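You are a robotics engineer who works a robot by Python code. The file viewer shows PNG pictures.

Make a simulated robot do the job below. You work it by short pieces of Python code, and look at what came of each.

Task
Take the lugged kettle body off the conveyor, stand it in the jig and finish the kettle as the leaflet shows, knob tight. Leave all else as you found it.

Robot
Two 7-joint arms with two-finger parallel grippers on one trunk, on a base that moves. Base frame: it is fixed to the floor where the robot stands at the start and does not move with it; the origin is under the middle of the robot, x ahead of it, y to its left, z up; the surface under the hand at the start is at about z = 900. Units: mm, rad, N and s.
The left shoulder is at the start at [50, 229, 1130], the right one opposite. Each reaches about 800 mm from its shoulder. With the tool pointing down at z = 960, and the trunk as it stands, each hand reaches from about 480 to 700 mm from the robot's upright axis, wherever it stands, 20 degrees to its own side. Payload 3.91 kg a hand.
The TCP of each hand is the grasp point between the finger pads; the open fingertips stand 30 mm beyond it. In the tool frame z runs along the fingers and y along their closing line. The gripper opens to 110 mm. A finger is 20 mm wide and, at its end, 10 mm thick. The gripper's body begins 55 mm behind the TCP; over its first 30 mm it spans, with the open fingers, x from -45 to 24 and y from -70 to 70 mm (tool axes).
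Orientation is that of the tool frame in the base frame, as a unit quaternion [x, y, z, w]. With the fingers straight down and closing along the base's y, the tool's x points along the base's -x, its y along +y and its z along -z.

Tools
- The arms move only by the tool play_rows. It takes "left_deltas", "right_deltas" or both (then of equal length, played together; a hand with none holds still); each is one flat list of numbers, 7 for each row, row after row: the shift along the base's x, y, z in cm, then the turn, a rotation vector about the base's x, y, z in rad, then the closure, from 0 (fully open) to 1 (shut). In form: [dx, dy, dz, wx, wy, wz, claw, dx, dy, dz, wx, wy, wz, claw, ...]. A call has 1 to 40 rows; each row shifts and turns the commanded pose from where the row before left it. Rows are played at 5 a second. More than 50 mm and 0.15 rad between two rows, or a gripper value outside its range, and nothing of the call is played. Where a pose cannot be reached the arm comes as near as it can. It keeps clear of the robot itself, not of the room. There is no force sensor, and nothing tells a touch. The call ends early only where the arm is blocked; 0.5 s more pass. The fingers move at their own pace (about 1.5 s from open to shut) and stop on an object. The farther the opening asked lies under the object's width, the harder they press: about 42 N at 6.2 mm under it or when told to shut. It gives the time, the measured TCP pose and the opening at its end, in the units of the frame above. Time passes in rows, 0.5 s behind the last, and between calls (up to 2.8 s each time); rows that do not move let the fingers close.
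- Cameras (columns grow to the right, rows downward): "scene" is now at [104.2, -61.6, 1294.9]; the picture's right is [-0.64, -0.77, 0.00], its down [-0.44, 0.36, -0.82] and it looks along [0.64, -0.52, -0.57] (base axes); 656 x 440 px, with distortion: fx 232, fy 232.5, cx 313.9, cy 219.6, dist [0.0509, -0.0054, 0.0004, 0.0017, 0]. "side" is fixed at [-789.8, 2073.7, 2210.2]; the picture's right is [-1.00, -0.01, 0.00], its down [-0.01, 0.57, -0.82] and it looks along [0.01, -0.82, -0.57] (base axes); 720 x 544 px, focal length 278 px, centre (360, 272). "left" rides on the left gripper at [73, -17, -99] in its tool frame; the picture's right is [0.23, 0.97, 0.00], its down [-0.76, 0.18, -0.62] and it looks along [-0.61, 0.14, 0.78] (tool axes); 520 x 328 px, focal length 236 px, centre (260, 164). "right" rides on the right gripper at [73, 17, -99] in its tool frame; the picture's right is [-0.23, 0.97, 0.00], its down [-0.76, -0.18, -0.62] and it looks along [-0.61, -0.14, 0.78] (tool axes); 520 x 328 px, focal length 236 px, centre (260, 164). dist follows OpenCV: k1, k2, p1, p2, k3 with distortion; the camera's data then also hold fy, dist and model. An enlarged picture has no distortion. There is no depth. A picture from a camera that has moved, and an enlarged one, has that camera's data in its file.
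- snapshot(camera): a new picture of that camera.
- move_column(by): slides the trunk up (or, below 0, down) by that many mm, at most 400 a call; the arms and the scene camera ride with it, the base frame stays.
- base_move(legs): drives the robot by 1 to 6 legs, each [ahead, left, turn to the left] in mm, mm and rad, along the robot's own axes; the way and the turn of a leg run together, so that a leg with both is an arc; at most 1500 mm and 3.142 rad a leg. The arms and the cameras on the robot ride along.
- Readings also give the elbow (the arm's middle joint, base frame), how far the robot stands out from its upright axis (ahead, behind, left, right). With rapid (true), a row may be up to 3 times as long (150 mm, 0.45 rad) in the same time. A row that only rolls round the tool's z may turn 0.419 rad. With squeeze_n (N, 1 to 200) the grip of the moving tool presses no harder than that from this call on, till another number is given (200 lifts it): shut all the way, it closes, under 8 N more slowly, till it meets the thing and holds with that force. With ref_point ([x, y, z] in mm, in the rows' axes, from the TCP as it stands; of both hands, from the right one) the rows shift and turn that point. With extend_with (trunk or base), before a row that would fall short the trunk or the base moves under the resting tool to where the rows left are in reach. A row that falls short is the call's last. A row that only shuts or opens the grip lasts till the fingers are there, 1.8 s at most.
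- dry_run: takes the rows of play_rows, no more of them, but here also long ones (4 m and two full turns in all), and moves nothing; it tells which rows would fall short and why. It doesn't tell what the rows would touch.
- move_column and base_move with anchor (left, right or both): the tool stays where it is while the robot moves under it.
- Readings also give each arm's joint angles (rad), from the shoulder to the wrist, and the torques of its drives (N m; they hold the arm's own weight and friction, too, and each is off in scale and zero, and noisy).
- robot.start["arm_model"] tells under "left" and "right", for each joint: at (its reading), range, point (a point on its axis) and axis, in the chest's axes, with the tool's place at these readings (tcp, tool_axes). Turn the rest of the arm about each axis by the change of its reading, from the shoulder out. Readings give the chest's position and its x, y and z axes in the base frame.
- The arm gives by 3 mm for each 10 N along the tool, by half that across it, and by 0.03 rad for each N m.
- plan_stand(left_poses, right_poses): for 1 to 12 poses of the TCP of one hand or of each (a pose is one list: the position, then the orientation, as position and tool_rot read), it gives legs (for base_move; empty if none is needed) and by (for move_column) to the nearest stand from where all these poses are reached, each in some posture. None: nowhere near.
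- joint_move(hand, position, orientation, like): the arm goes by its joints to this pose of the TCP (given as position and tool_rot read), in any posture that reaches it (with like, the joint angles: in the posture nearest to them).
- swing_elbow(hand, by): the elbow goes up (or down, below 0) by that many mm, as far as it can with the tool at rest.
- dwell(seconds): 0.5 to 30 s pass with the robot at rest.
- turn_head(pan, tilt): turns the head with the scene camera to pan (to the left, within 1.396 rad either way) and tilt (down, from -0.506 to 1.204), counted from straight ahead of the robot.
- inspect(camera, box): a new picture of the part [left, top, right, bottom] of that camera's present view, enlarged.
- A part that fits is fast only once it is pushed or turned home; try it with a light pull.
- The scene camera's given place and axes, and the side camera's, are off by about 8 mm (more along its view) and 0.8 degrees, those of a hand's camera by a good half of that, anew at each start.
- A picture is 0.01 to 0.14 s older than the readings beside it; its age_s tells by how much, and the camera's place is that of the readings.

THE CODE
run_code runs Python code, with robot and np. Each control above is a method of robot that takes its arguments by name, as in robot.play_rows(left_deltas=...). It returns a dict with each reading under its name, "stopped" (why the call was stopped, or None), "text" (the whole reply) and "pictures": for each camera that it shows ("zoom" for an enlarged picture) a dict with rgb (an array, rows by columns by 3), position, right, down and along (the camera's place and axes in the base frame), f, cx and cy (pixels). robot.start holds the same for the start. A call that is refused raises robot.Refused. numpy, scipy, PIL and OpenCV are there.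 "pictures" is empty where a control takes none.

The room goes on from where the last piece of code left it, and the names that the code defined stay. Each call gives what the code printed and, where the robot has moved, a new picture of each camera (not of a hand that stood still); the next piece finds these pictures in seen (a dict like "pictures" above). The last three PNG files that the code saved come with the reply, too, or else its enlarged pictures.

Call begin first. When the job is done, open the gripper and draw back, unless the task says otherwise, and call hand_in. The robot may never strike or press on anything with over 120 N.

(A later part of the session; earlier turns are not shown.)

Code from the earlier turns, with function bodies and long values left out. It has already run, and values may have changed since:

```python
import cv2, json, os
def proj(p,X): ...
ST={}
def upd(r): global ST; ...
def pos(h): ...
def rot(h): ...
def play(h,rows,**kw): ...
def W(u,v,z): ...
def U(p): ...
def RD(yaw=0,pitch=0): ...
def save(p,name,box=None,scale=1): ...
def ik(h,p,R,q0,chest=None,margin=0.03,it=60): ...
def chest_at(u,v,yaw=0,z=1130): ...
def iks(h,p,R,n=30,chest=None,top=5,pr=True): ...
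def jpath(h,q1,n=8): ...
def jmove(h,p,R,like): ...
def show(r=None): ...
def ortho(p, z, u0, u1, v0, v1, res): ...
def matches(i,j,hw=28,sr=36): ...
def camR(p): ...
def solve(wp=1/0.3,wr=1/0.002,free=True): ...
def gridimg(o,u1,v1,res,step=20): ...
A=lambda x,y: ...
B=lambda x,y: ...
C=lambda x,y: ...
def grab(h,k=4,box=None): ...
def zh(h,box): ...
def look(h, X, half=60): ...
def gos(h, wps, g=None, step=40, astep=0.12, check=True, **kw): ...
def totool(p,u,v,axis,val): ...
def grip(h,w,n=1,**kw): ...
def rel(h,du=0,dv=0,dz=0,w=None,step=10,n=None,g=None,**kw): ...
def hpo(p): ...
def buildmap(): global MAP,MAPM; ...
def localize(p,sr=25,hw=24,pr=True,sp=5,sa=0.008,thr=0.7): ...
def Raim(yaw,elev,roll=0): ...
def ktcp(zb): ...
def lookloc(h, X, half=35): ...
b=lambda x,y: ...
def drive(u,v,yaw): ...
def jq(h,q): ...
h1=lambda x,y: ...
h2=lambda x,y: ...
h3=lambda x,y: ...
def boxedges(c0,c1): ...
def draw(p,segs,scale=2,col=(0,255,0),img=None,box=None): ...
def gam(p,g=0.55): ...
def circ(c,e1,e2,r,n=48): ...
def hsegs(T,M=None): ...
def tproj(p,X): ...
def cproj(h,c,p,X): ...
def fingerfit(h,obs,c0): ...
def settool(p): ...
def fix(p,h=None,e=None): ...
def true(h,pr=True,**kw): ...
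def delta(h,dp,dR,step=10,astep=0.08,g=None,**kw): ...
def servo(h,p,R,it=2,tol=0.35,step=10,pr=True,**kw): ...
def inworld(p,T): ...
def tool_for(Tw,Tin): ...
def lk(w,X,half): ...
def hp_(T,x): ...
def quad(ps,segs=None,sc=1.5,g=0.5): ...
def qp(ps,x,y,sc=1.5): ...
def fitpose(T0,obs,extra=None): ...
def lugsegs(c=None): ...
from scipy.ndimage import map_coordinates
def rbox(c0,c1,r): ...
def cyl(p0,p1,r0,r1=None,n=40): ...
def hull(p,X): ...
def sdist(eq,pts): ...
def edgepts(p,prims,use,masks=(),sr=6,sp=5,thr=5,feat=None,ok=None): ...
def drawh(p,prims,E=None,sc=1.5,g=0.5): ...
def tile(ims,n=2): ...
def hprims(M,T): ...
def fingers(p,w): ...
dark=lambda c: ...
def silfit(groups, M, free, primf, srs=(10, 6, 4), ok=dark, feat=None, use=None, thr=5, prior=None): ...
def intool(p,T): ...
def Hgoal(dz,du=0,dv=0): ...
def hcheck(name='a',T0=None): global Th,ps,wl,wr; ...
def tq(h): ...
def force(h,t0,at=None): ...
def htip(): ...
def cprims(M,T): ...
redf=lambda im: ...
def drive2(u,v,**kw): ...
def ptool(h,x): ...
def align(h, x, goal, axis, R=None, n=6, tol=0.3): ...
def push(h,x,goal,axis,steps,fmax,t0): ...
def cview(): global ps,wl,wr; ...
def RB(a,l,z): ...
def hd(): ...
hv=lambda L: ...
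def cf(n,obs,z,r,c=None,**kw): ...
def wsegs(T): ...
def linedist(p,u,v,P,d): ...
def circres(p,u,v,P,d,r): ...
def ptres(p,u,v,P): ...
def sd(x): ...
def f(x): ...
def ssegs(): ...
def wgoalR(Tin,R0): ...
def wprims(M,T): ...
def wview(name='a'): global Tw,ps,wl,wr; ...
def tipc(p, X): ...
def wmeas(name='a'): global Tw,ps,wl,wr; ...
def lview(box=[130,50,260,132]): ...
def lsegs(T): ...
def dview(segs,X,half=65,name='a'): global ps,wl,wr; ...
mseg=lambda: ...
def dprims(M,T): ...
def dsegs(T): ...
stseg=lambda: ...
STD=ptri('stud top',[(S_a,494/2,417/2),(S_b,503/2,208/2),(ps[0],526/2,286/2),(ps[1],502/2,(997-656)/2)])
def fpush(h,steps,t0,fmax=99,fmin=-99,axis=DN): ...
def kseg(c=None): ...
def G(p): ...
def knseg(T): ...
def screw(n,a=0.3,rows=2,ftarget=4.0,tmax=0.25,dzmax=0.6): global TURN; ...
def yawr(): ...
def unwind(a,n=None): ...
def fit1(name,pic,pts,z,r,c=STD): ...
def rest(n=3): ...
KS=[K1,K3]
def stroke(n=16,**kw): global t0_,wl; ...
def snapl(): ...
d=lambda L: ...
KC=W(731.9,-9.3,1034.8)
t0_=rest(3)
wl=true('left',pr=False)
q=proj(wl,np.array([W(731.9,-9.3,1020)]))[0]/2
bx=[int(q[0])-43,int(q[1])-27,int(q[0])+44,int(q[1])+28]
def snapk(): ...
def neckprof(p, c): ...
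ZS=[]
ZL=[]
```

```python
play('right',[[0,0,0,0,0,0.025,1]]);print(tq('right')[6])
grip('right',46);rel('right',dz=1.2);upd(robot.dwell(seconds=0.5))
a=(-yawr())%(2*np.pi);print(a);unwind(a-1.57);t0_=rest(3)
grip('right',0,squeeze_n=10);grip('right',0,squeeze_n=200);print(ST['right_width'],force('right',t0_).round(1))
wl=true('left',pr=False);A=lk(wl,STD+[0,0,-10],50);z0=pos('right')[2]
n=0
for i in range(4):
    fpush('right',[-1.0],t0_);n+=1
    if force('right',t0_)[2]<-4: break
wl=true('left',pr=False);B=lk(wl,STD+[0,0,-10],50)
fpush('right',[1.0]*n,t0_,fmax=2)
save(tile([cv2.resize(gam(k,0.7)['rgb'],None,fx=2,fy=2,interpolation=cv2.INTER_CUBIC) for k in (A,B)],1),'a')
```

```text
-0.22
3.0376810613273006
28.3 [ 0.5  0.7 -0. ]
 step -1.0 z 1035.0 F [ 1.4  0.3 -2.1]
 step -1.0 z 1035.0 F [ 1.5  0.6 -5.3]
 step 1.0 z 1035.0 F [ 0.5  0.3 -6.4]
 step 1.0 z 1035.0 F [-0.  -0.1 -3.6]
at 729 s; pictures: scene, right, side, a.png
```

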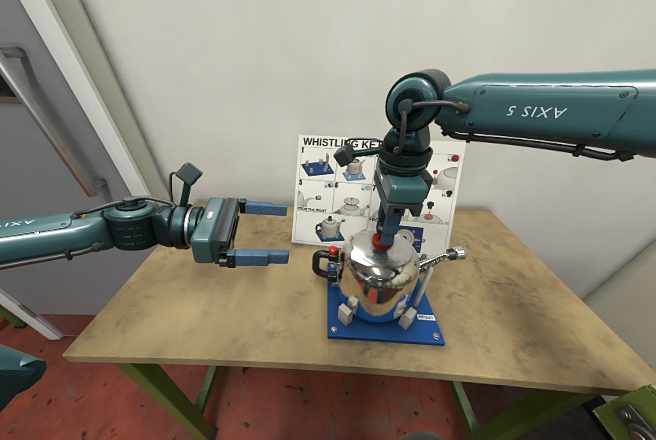

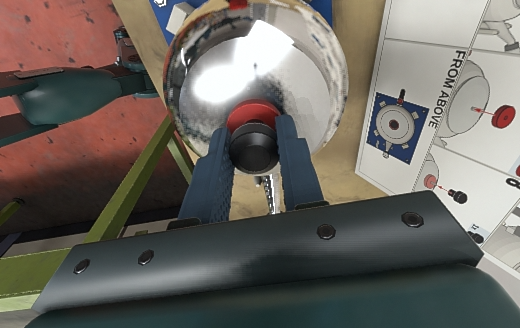

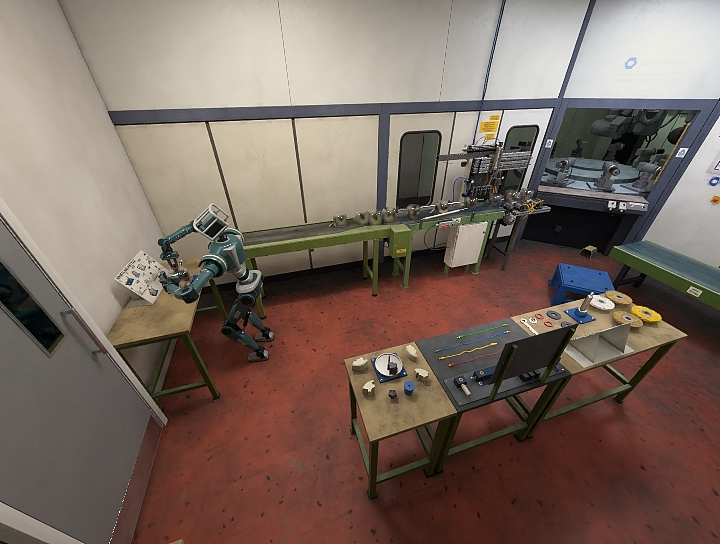

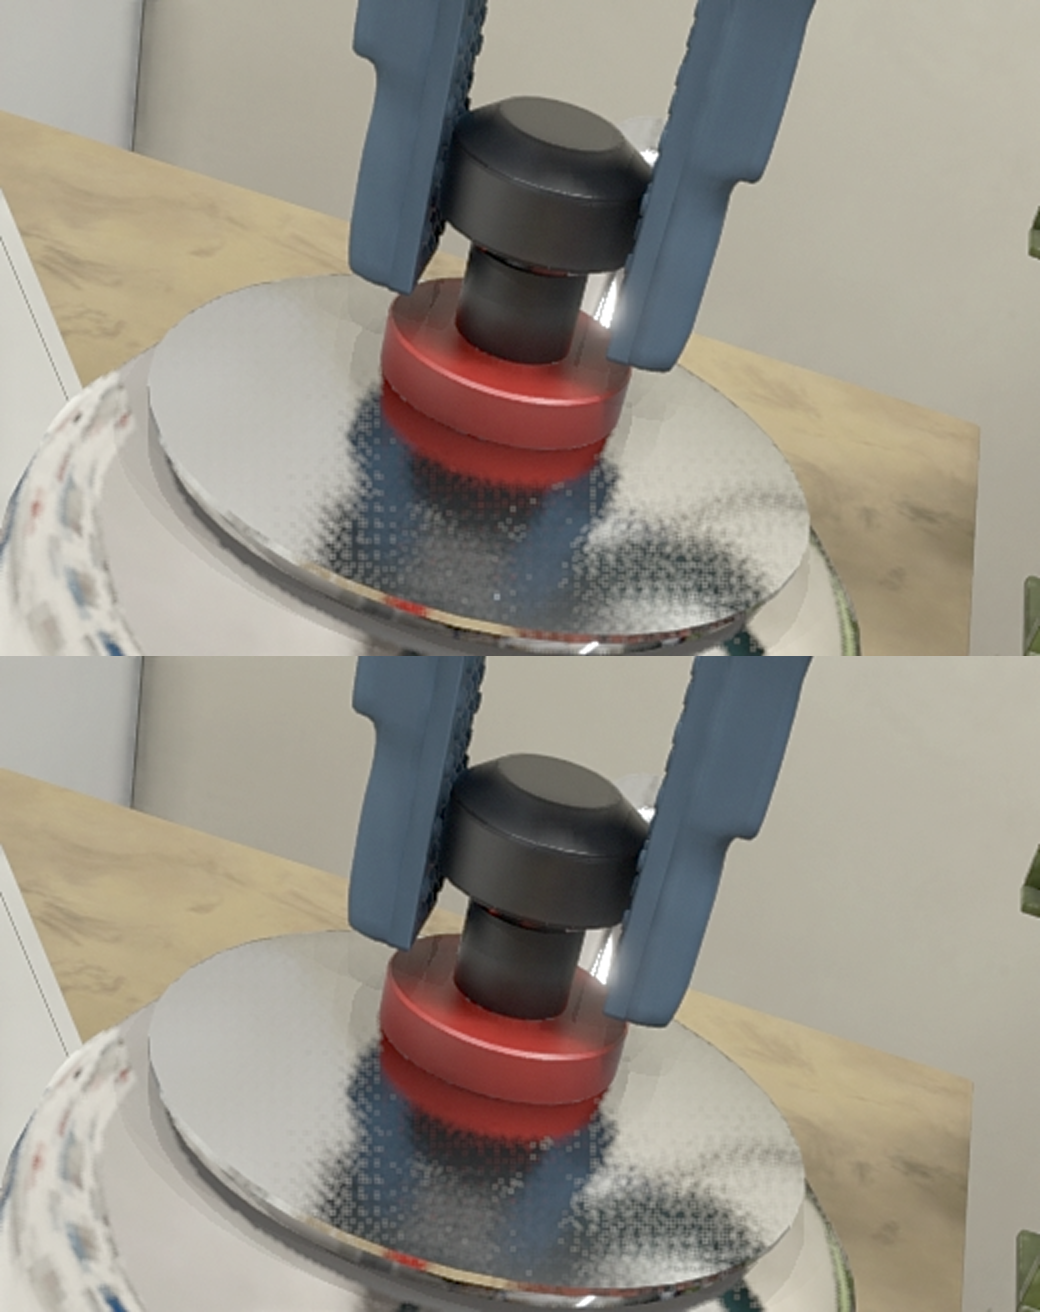

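```python
fpush('right',[0.7]*4,t0_,fmax=0.5)
grip('right',70);print(ST['right_width'])
rel('right',dz=70,step=15)
unwind(1.57);upd(robot.dwell(seconds=1.0))
w=true('right');wl=true('left')
F1=lk(w,W(731,-20,960),130);F2=lk(wl,W(731,10,975),75);F3=look('scene',W(730,-25,915),150)
save(F1,'a',scale=2);save(gam(F2,0.8),'b',scale=2);save(F3,'c',scale=1.6);show()
```

```text
step 0.7 z 1035.4 F [-0.1  1.7 -0.9]
 step 0.7 z 1035.4 F [-0.5  1.7  2.7]
69.8
loc n 417 shift [0.02 0.43 0.56] rot mrad [ 0.  -2.7 -0.4] res 0.072
loc n 32 shift [-1.44 -0.15 -0.07] rot mrad [1.8 0.4 0.5] res 0.087
t 735.7 stopped None base room [278.014 103.176] -0.251 chest z 1132.1
left [ 700.8  189.3 1039.4] w 109.8 x [ 0.02  -0.15   0.988] z [ 0.16  -0.975 -0.152] 
    q [1.196, 1.552, -1.436, 2.248, -0.129, 0.443, -1.679] tq [6.82, 3.53, 6.01, 2.76, 0.53, 0.08, 0.07] elb [ 484.  603. 1126.]
right [ 732.8   -9.8 1103.7] w 69.8 x [-1.     0.006  0.003] z [-0.003  0.005 -1.   ] 
    q [1.892, 0.176, -1.501, 1.337, -1.281, 1.761, -2.187] tq [13.22, 1.07, 6.34, -1.63, 0.0, -0.01, 0.02] elb [ 549. -242. 1229.]
at 736 s; pictures: scene, right, side, a.png, b.png, c.png
```

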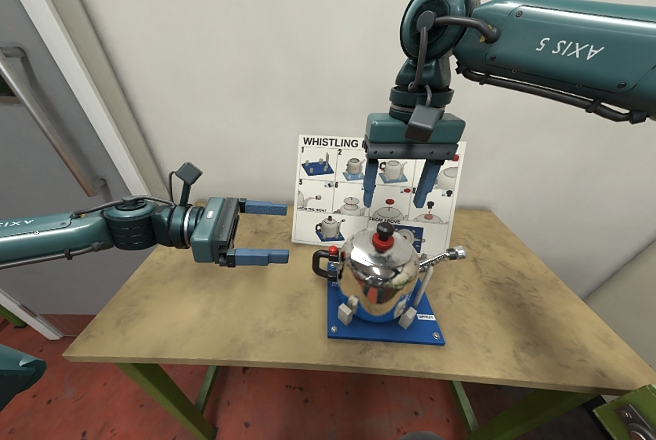

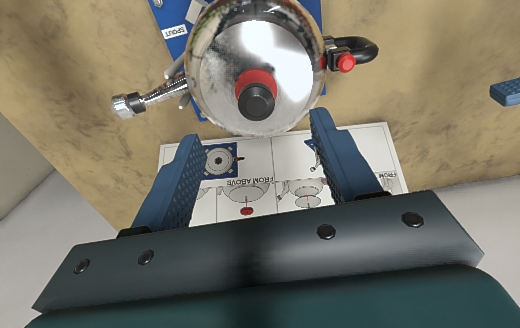

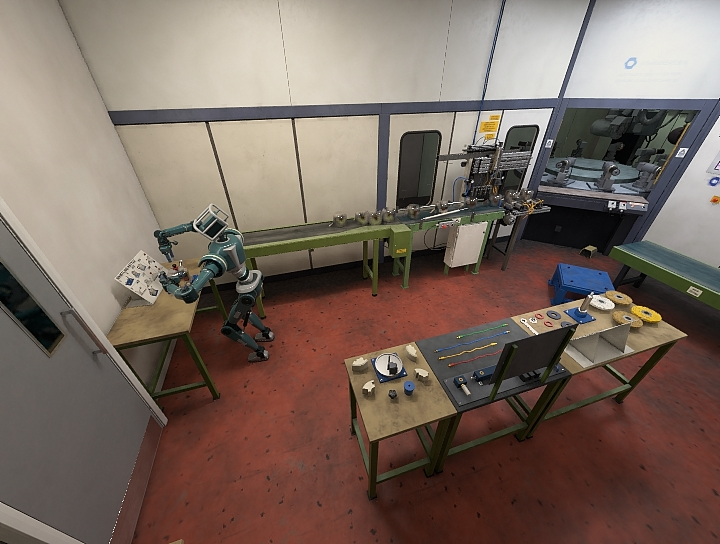

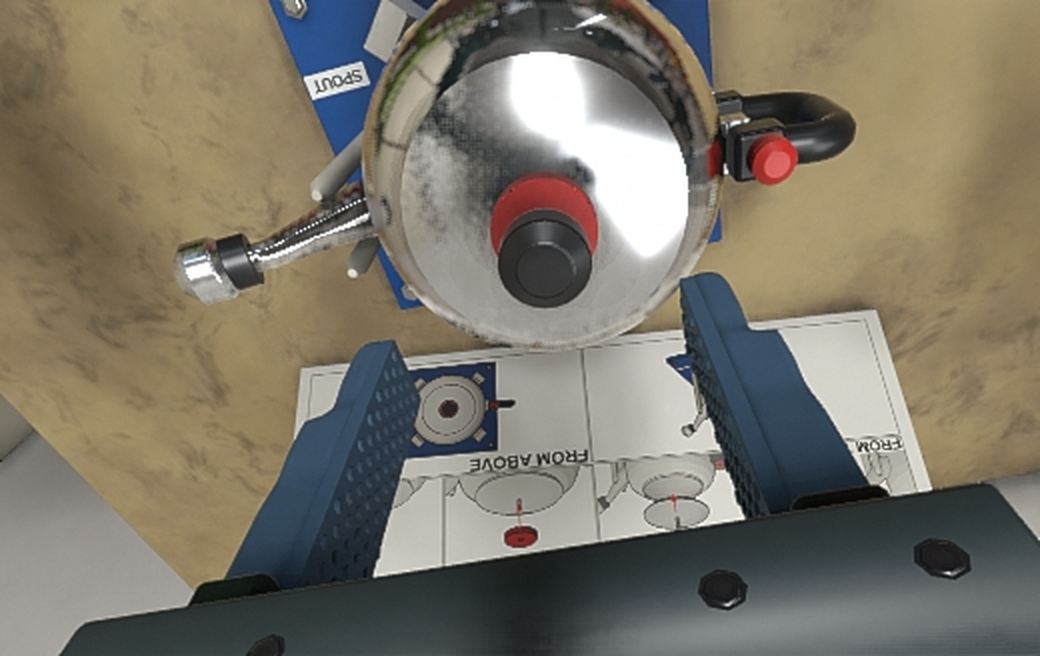

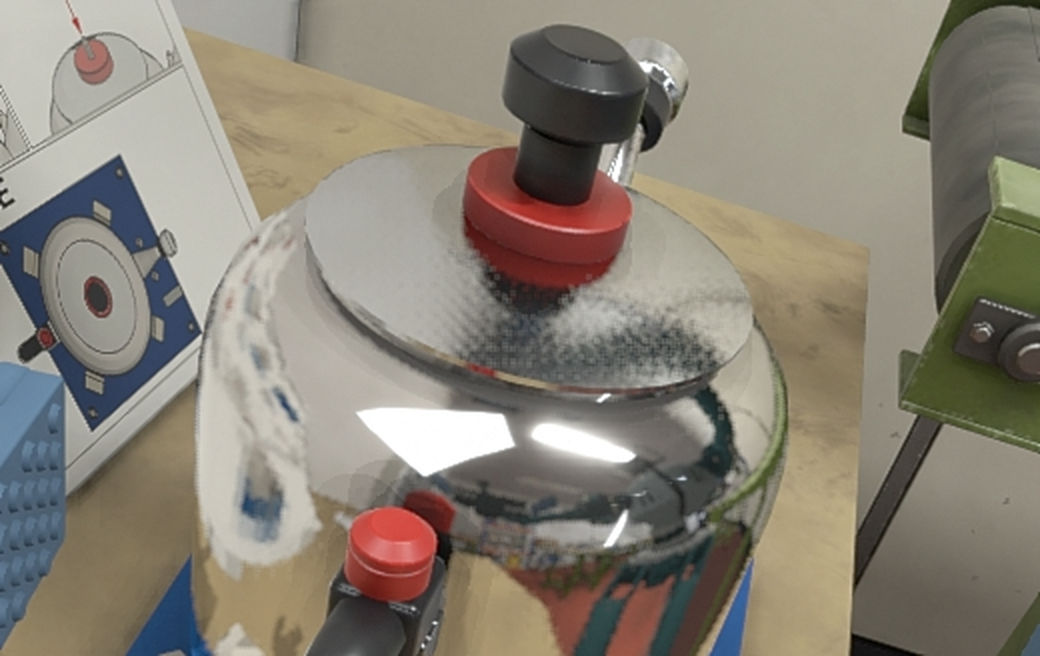

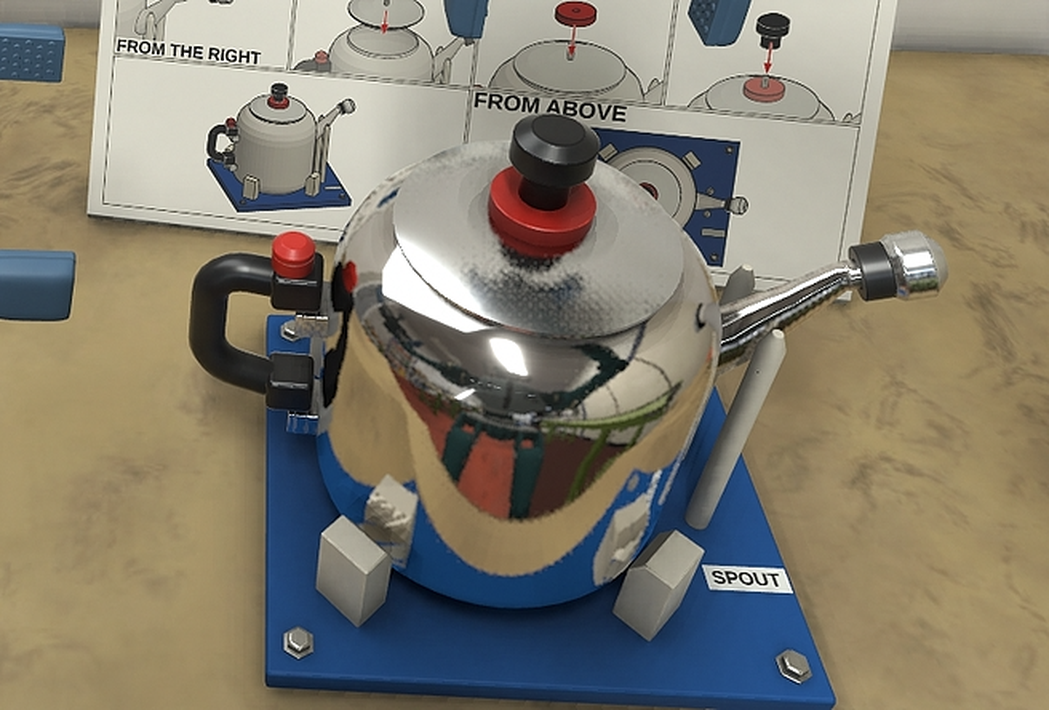

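```python
grip('right',110)
gos('right',[(W(725,-20,1140),RD(0,0)),(W(660,-230,1150),RD(-0.3,0))],step=30)
gos('left',[(W(680,290,1080),rot('left'))],step=25)
upd(robot.dwell(seconds=2.0));show()
F3=look('scene',W(730,-25,930),230);save(F3,'a',scale=1.6)
z=robot.inspect(camera='side',box=[100,130,580,400])['pictures']['zoom'];save(z,'b',scale=1.5)
```

```text
t 742.4 stopped None base room [278.014 103.176] -0.251 chest z 1130.4
left [ 681.7  291.5 1080.7] w 109.8 x [ 0.02  -0.15   0.988] z [ 0.16  -0.975 -0.152] 
    q [1.276, 1.878, -1.415, 2.192, -0.068, 0.829, -1.646] tq [3.81, 3.47, 5.97, 1.76, 0.83, 0.07, 0.05] elb [ 387.  622. 1156.]
right [ 659.1 -229.9 1149.6] w 109.6 x [-0.956  0.293  0.   ] z [-0.001 -0.004 -1.   ] 
    q [2.11, 0.785, -1.653, 1.616, -1.171, 1.852, -2.222] tq [11.01, -2.68, 6.17, -2.06, 0.0, 0.0, 0.0] elb [ 417. -382. 1248.]
at 742 s; pictures: scene, right, left, side, a.png, b.png
```

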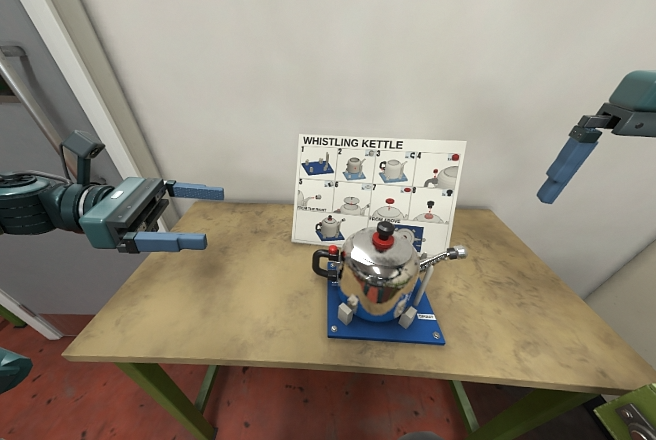

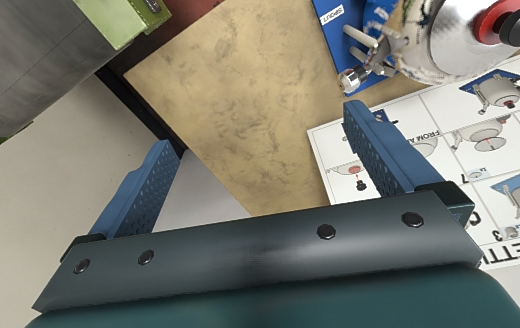

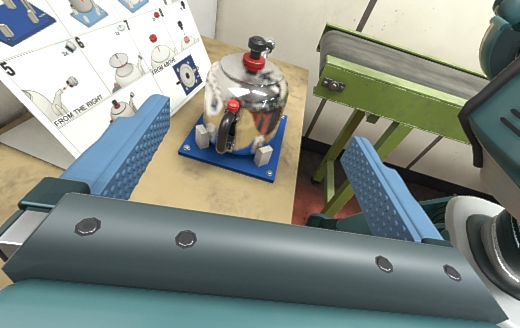

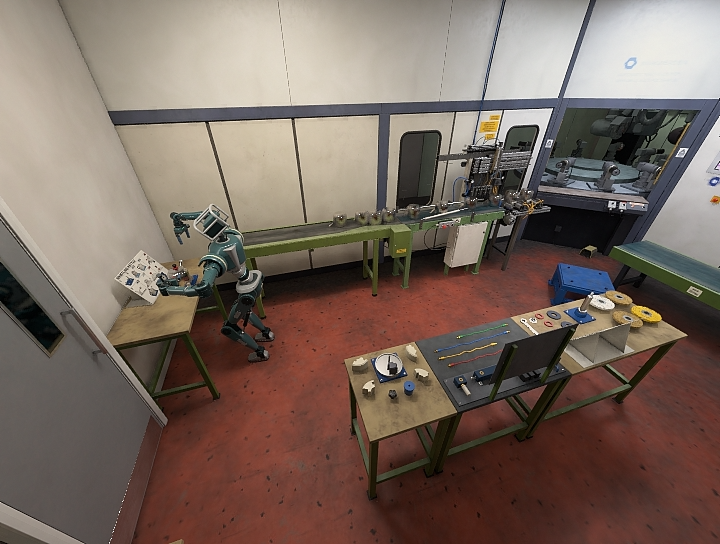

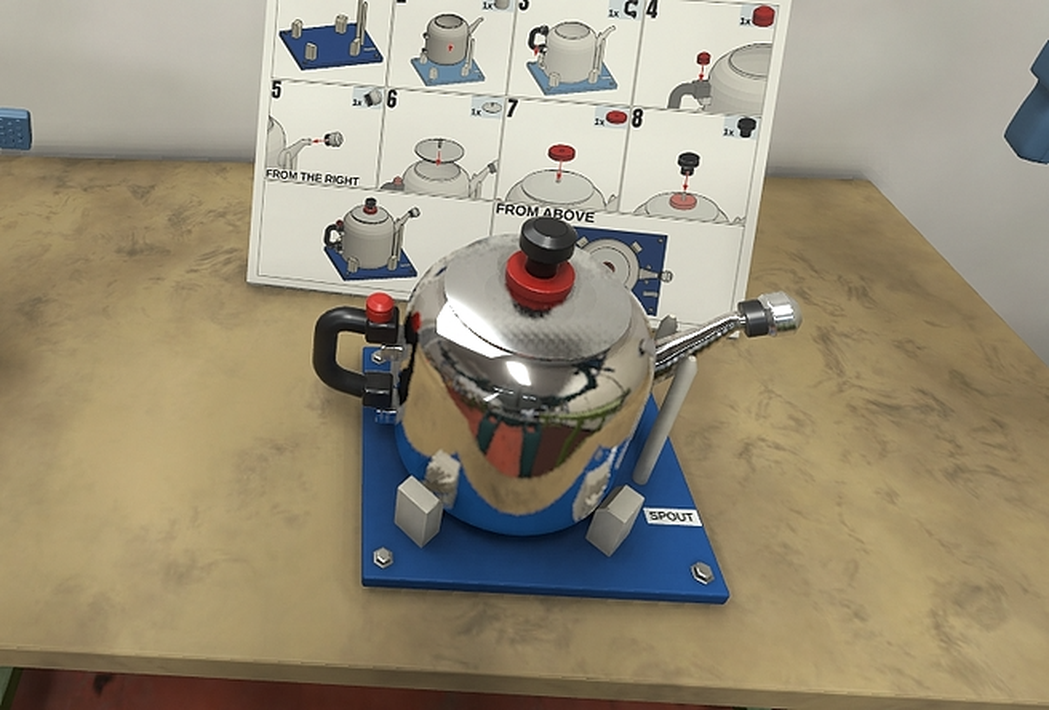

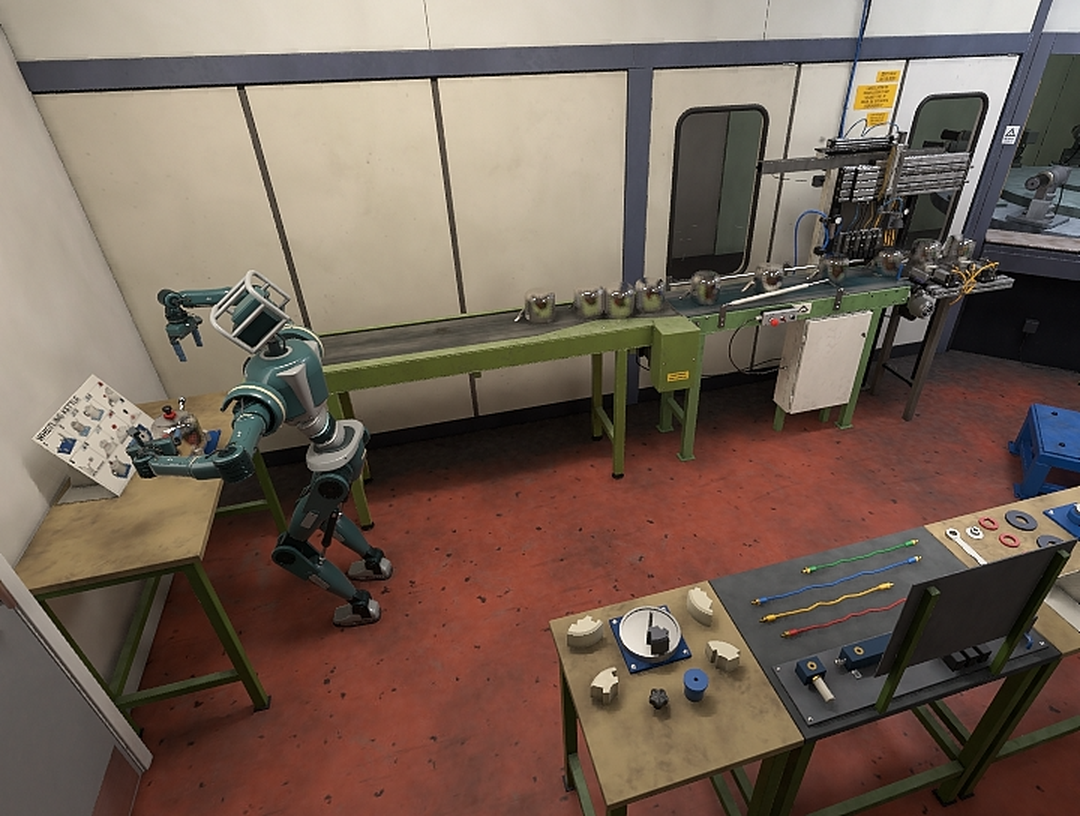

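Request:
hand_in()

```text
Handed in.
```

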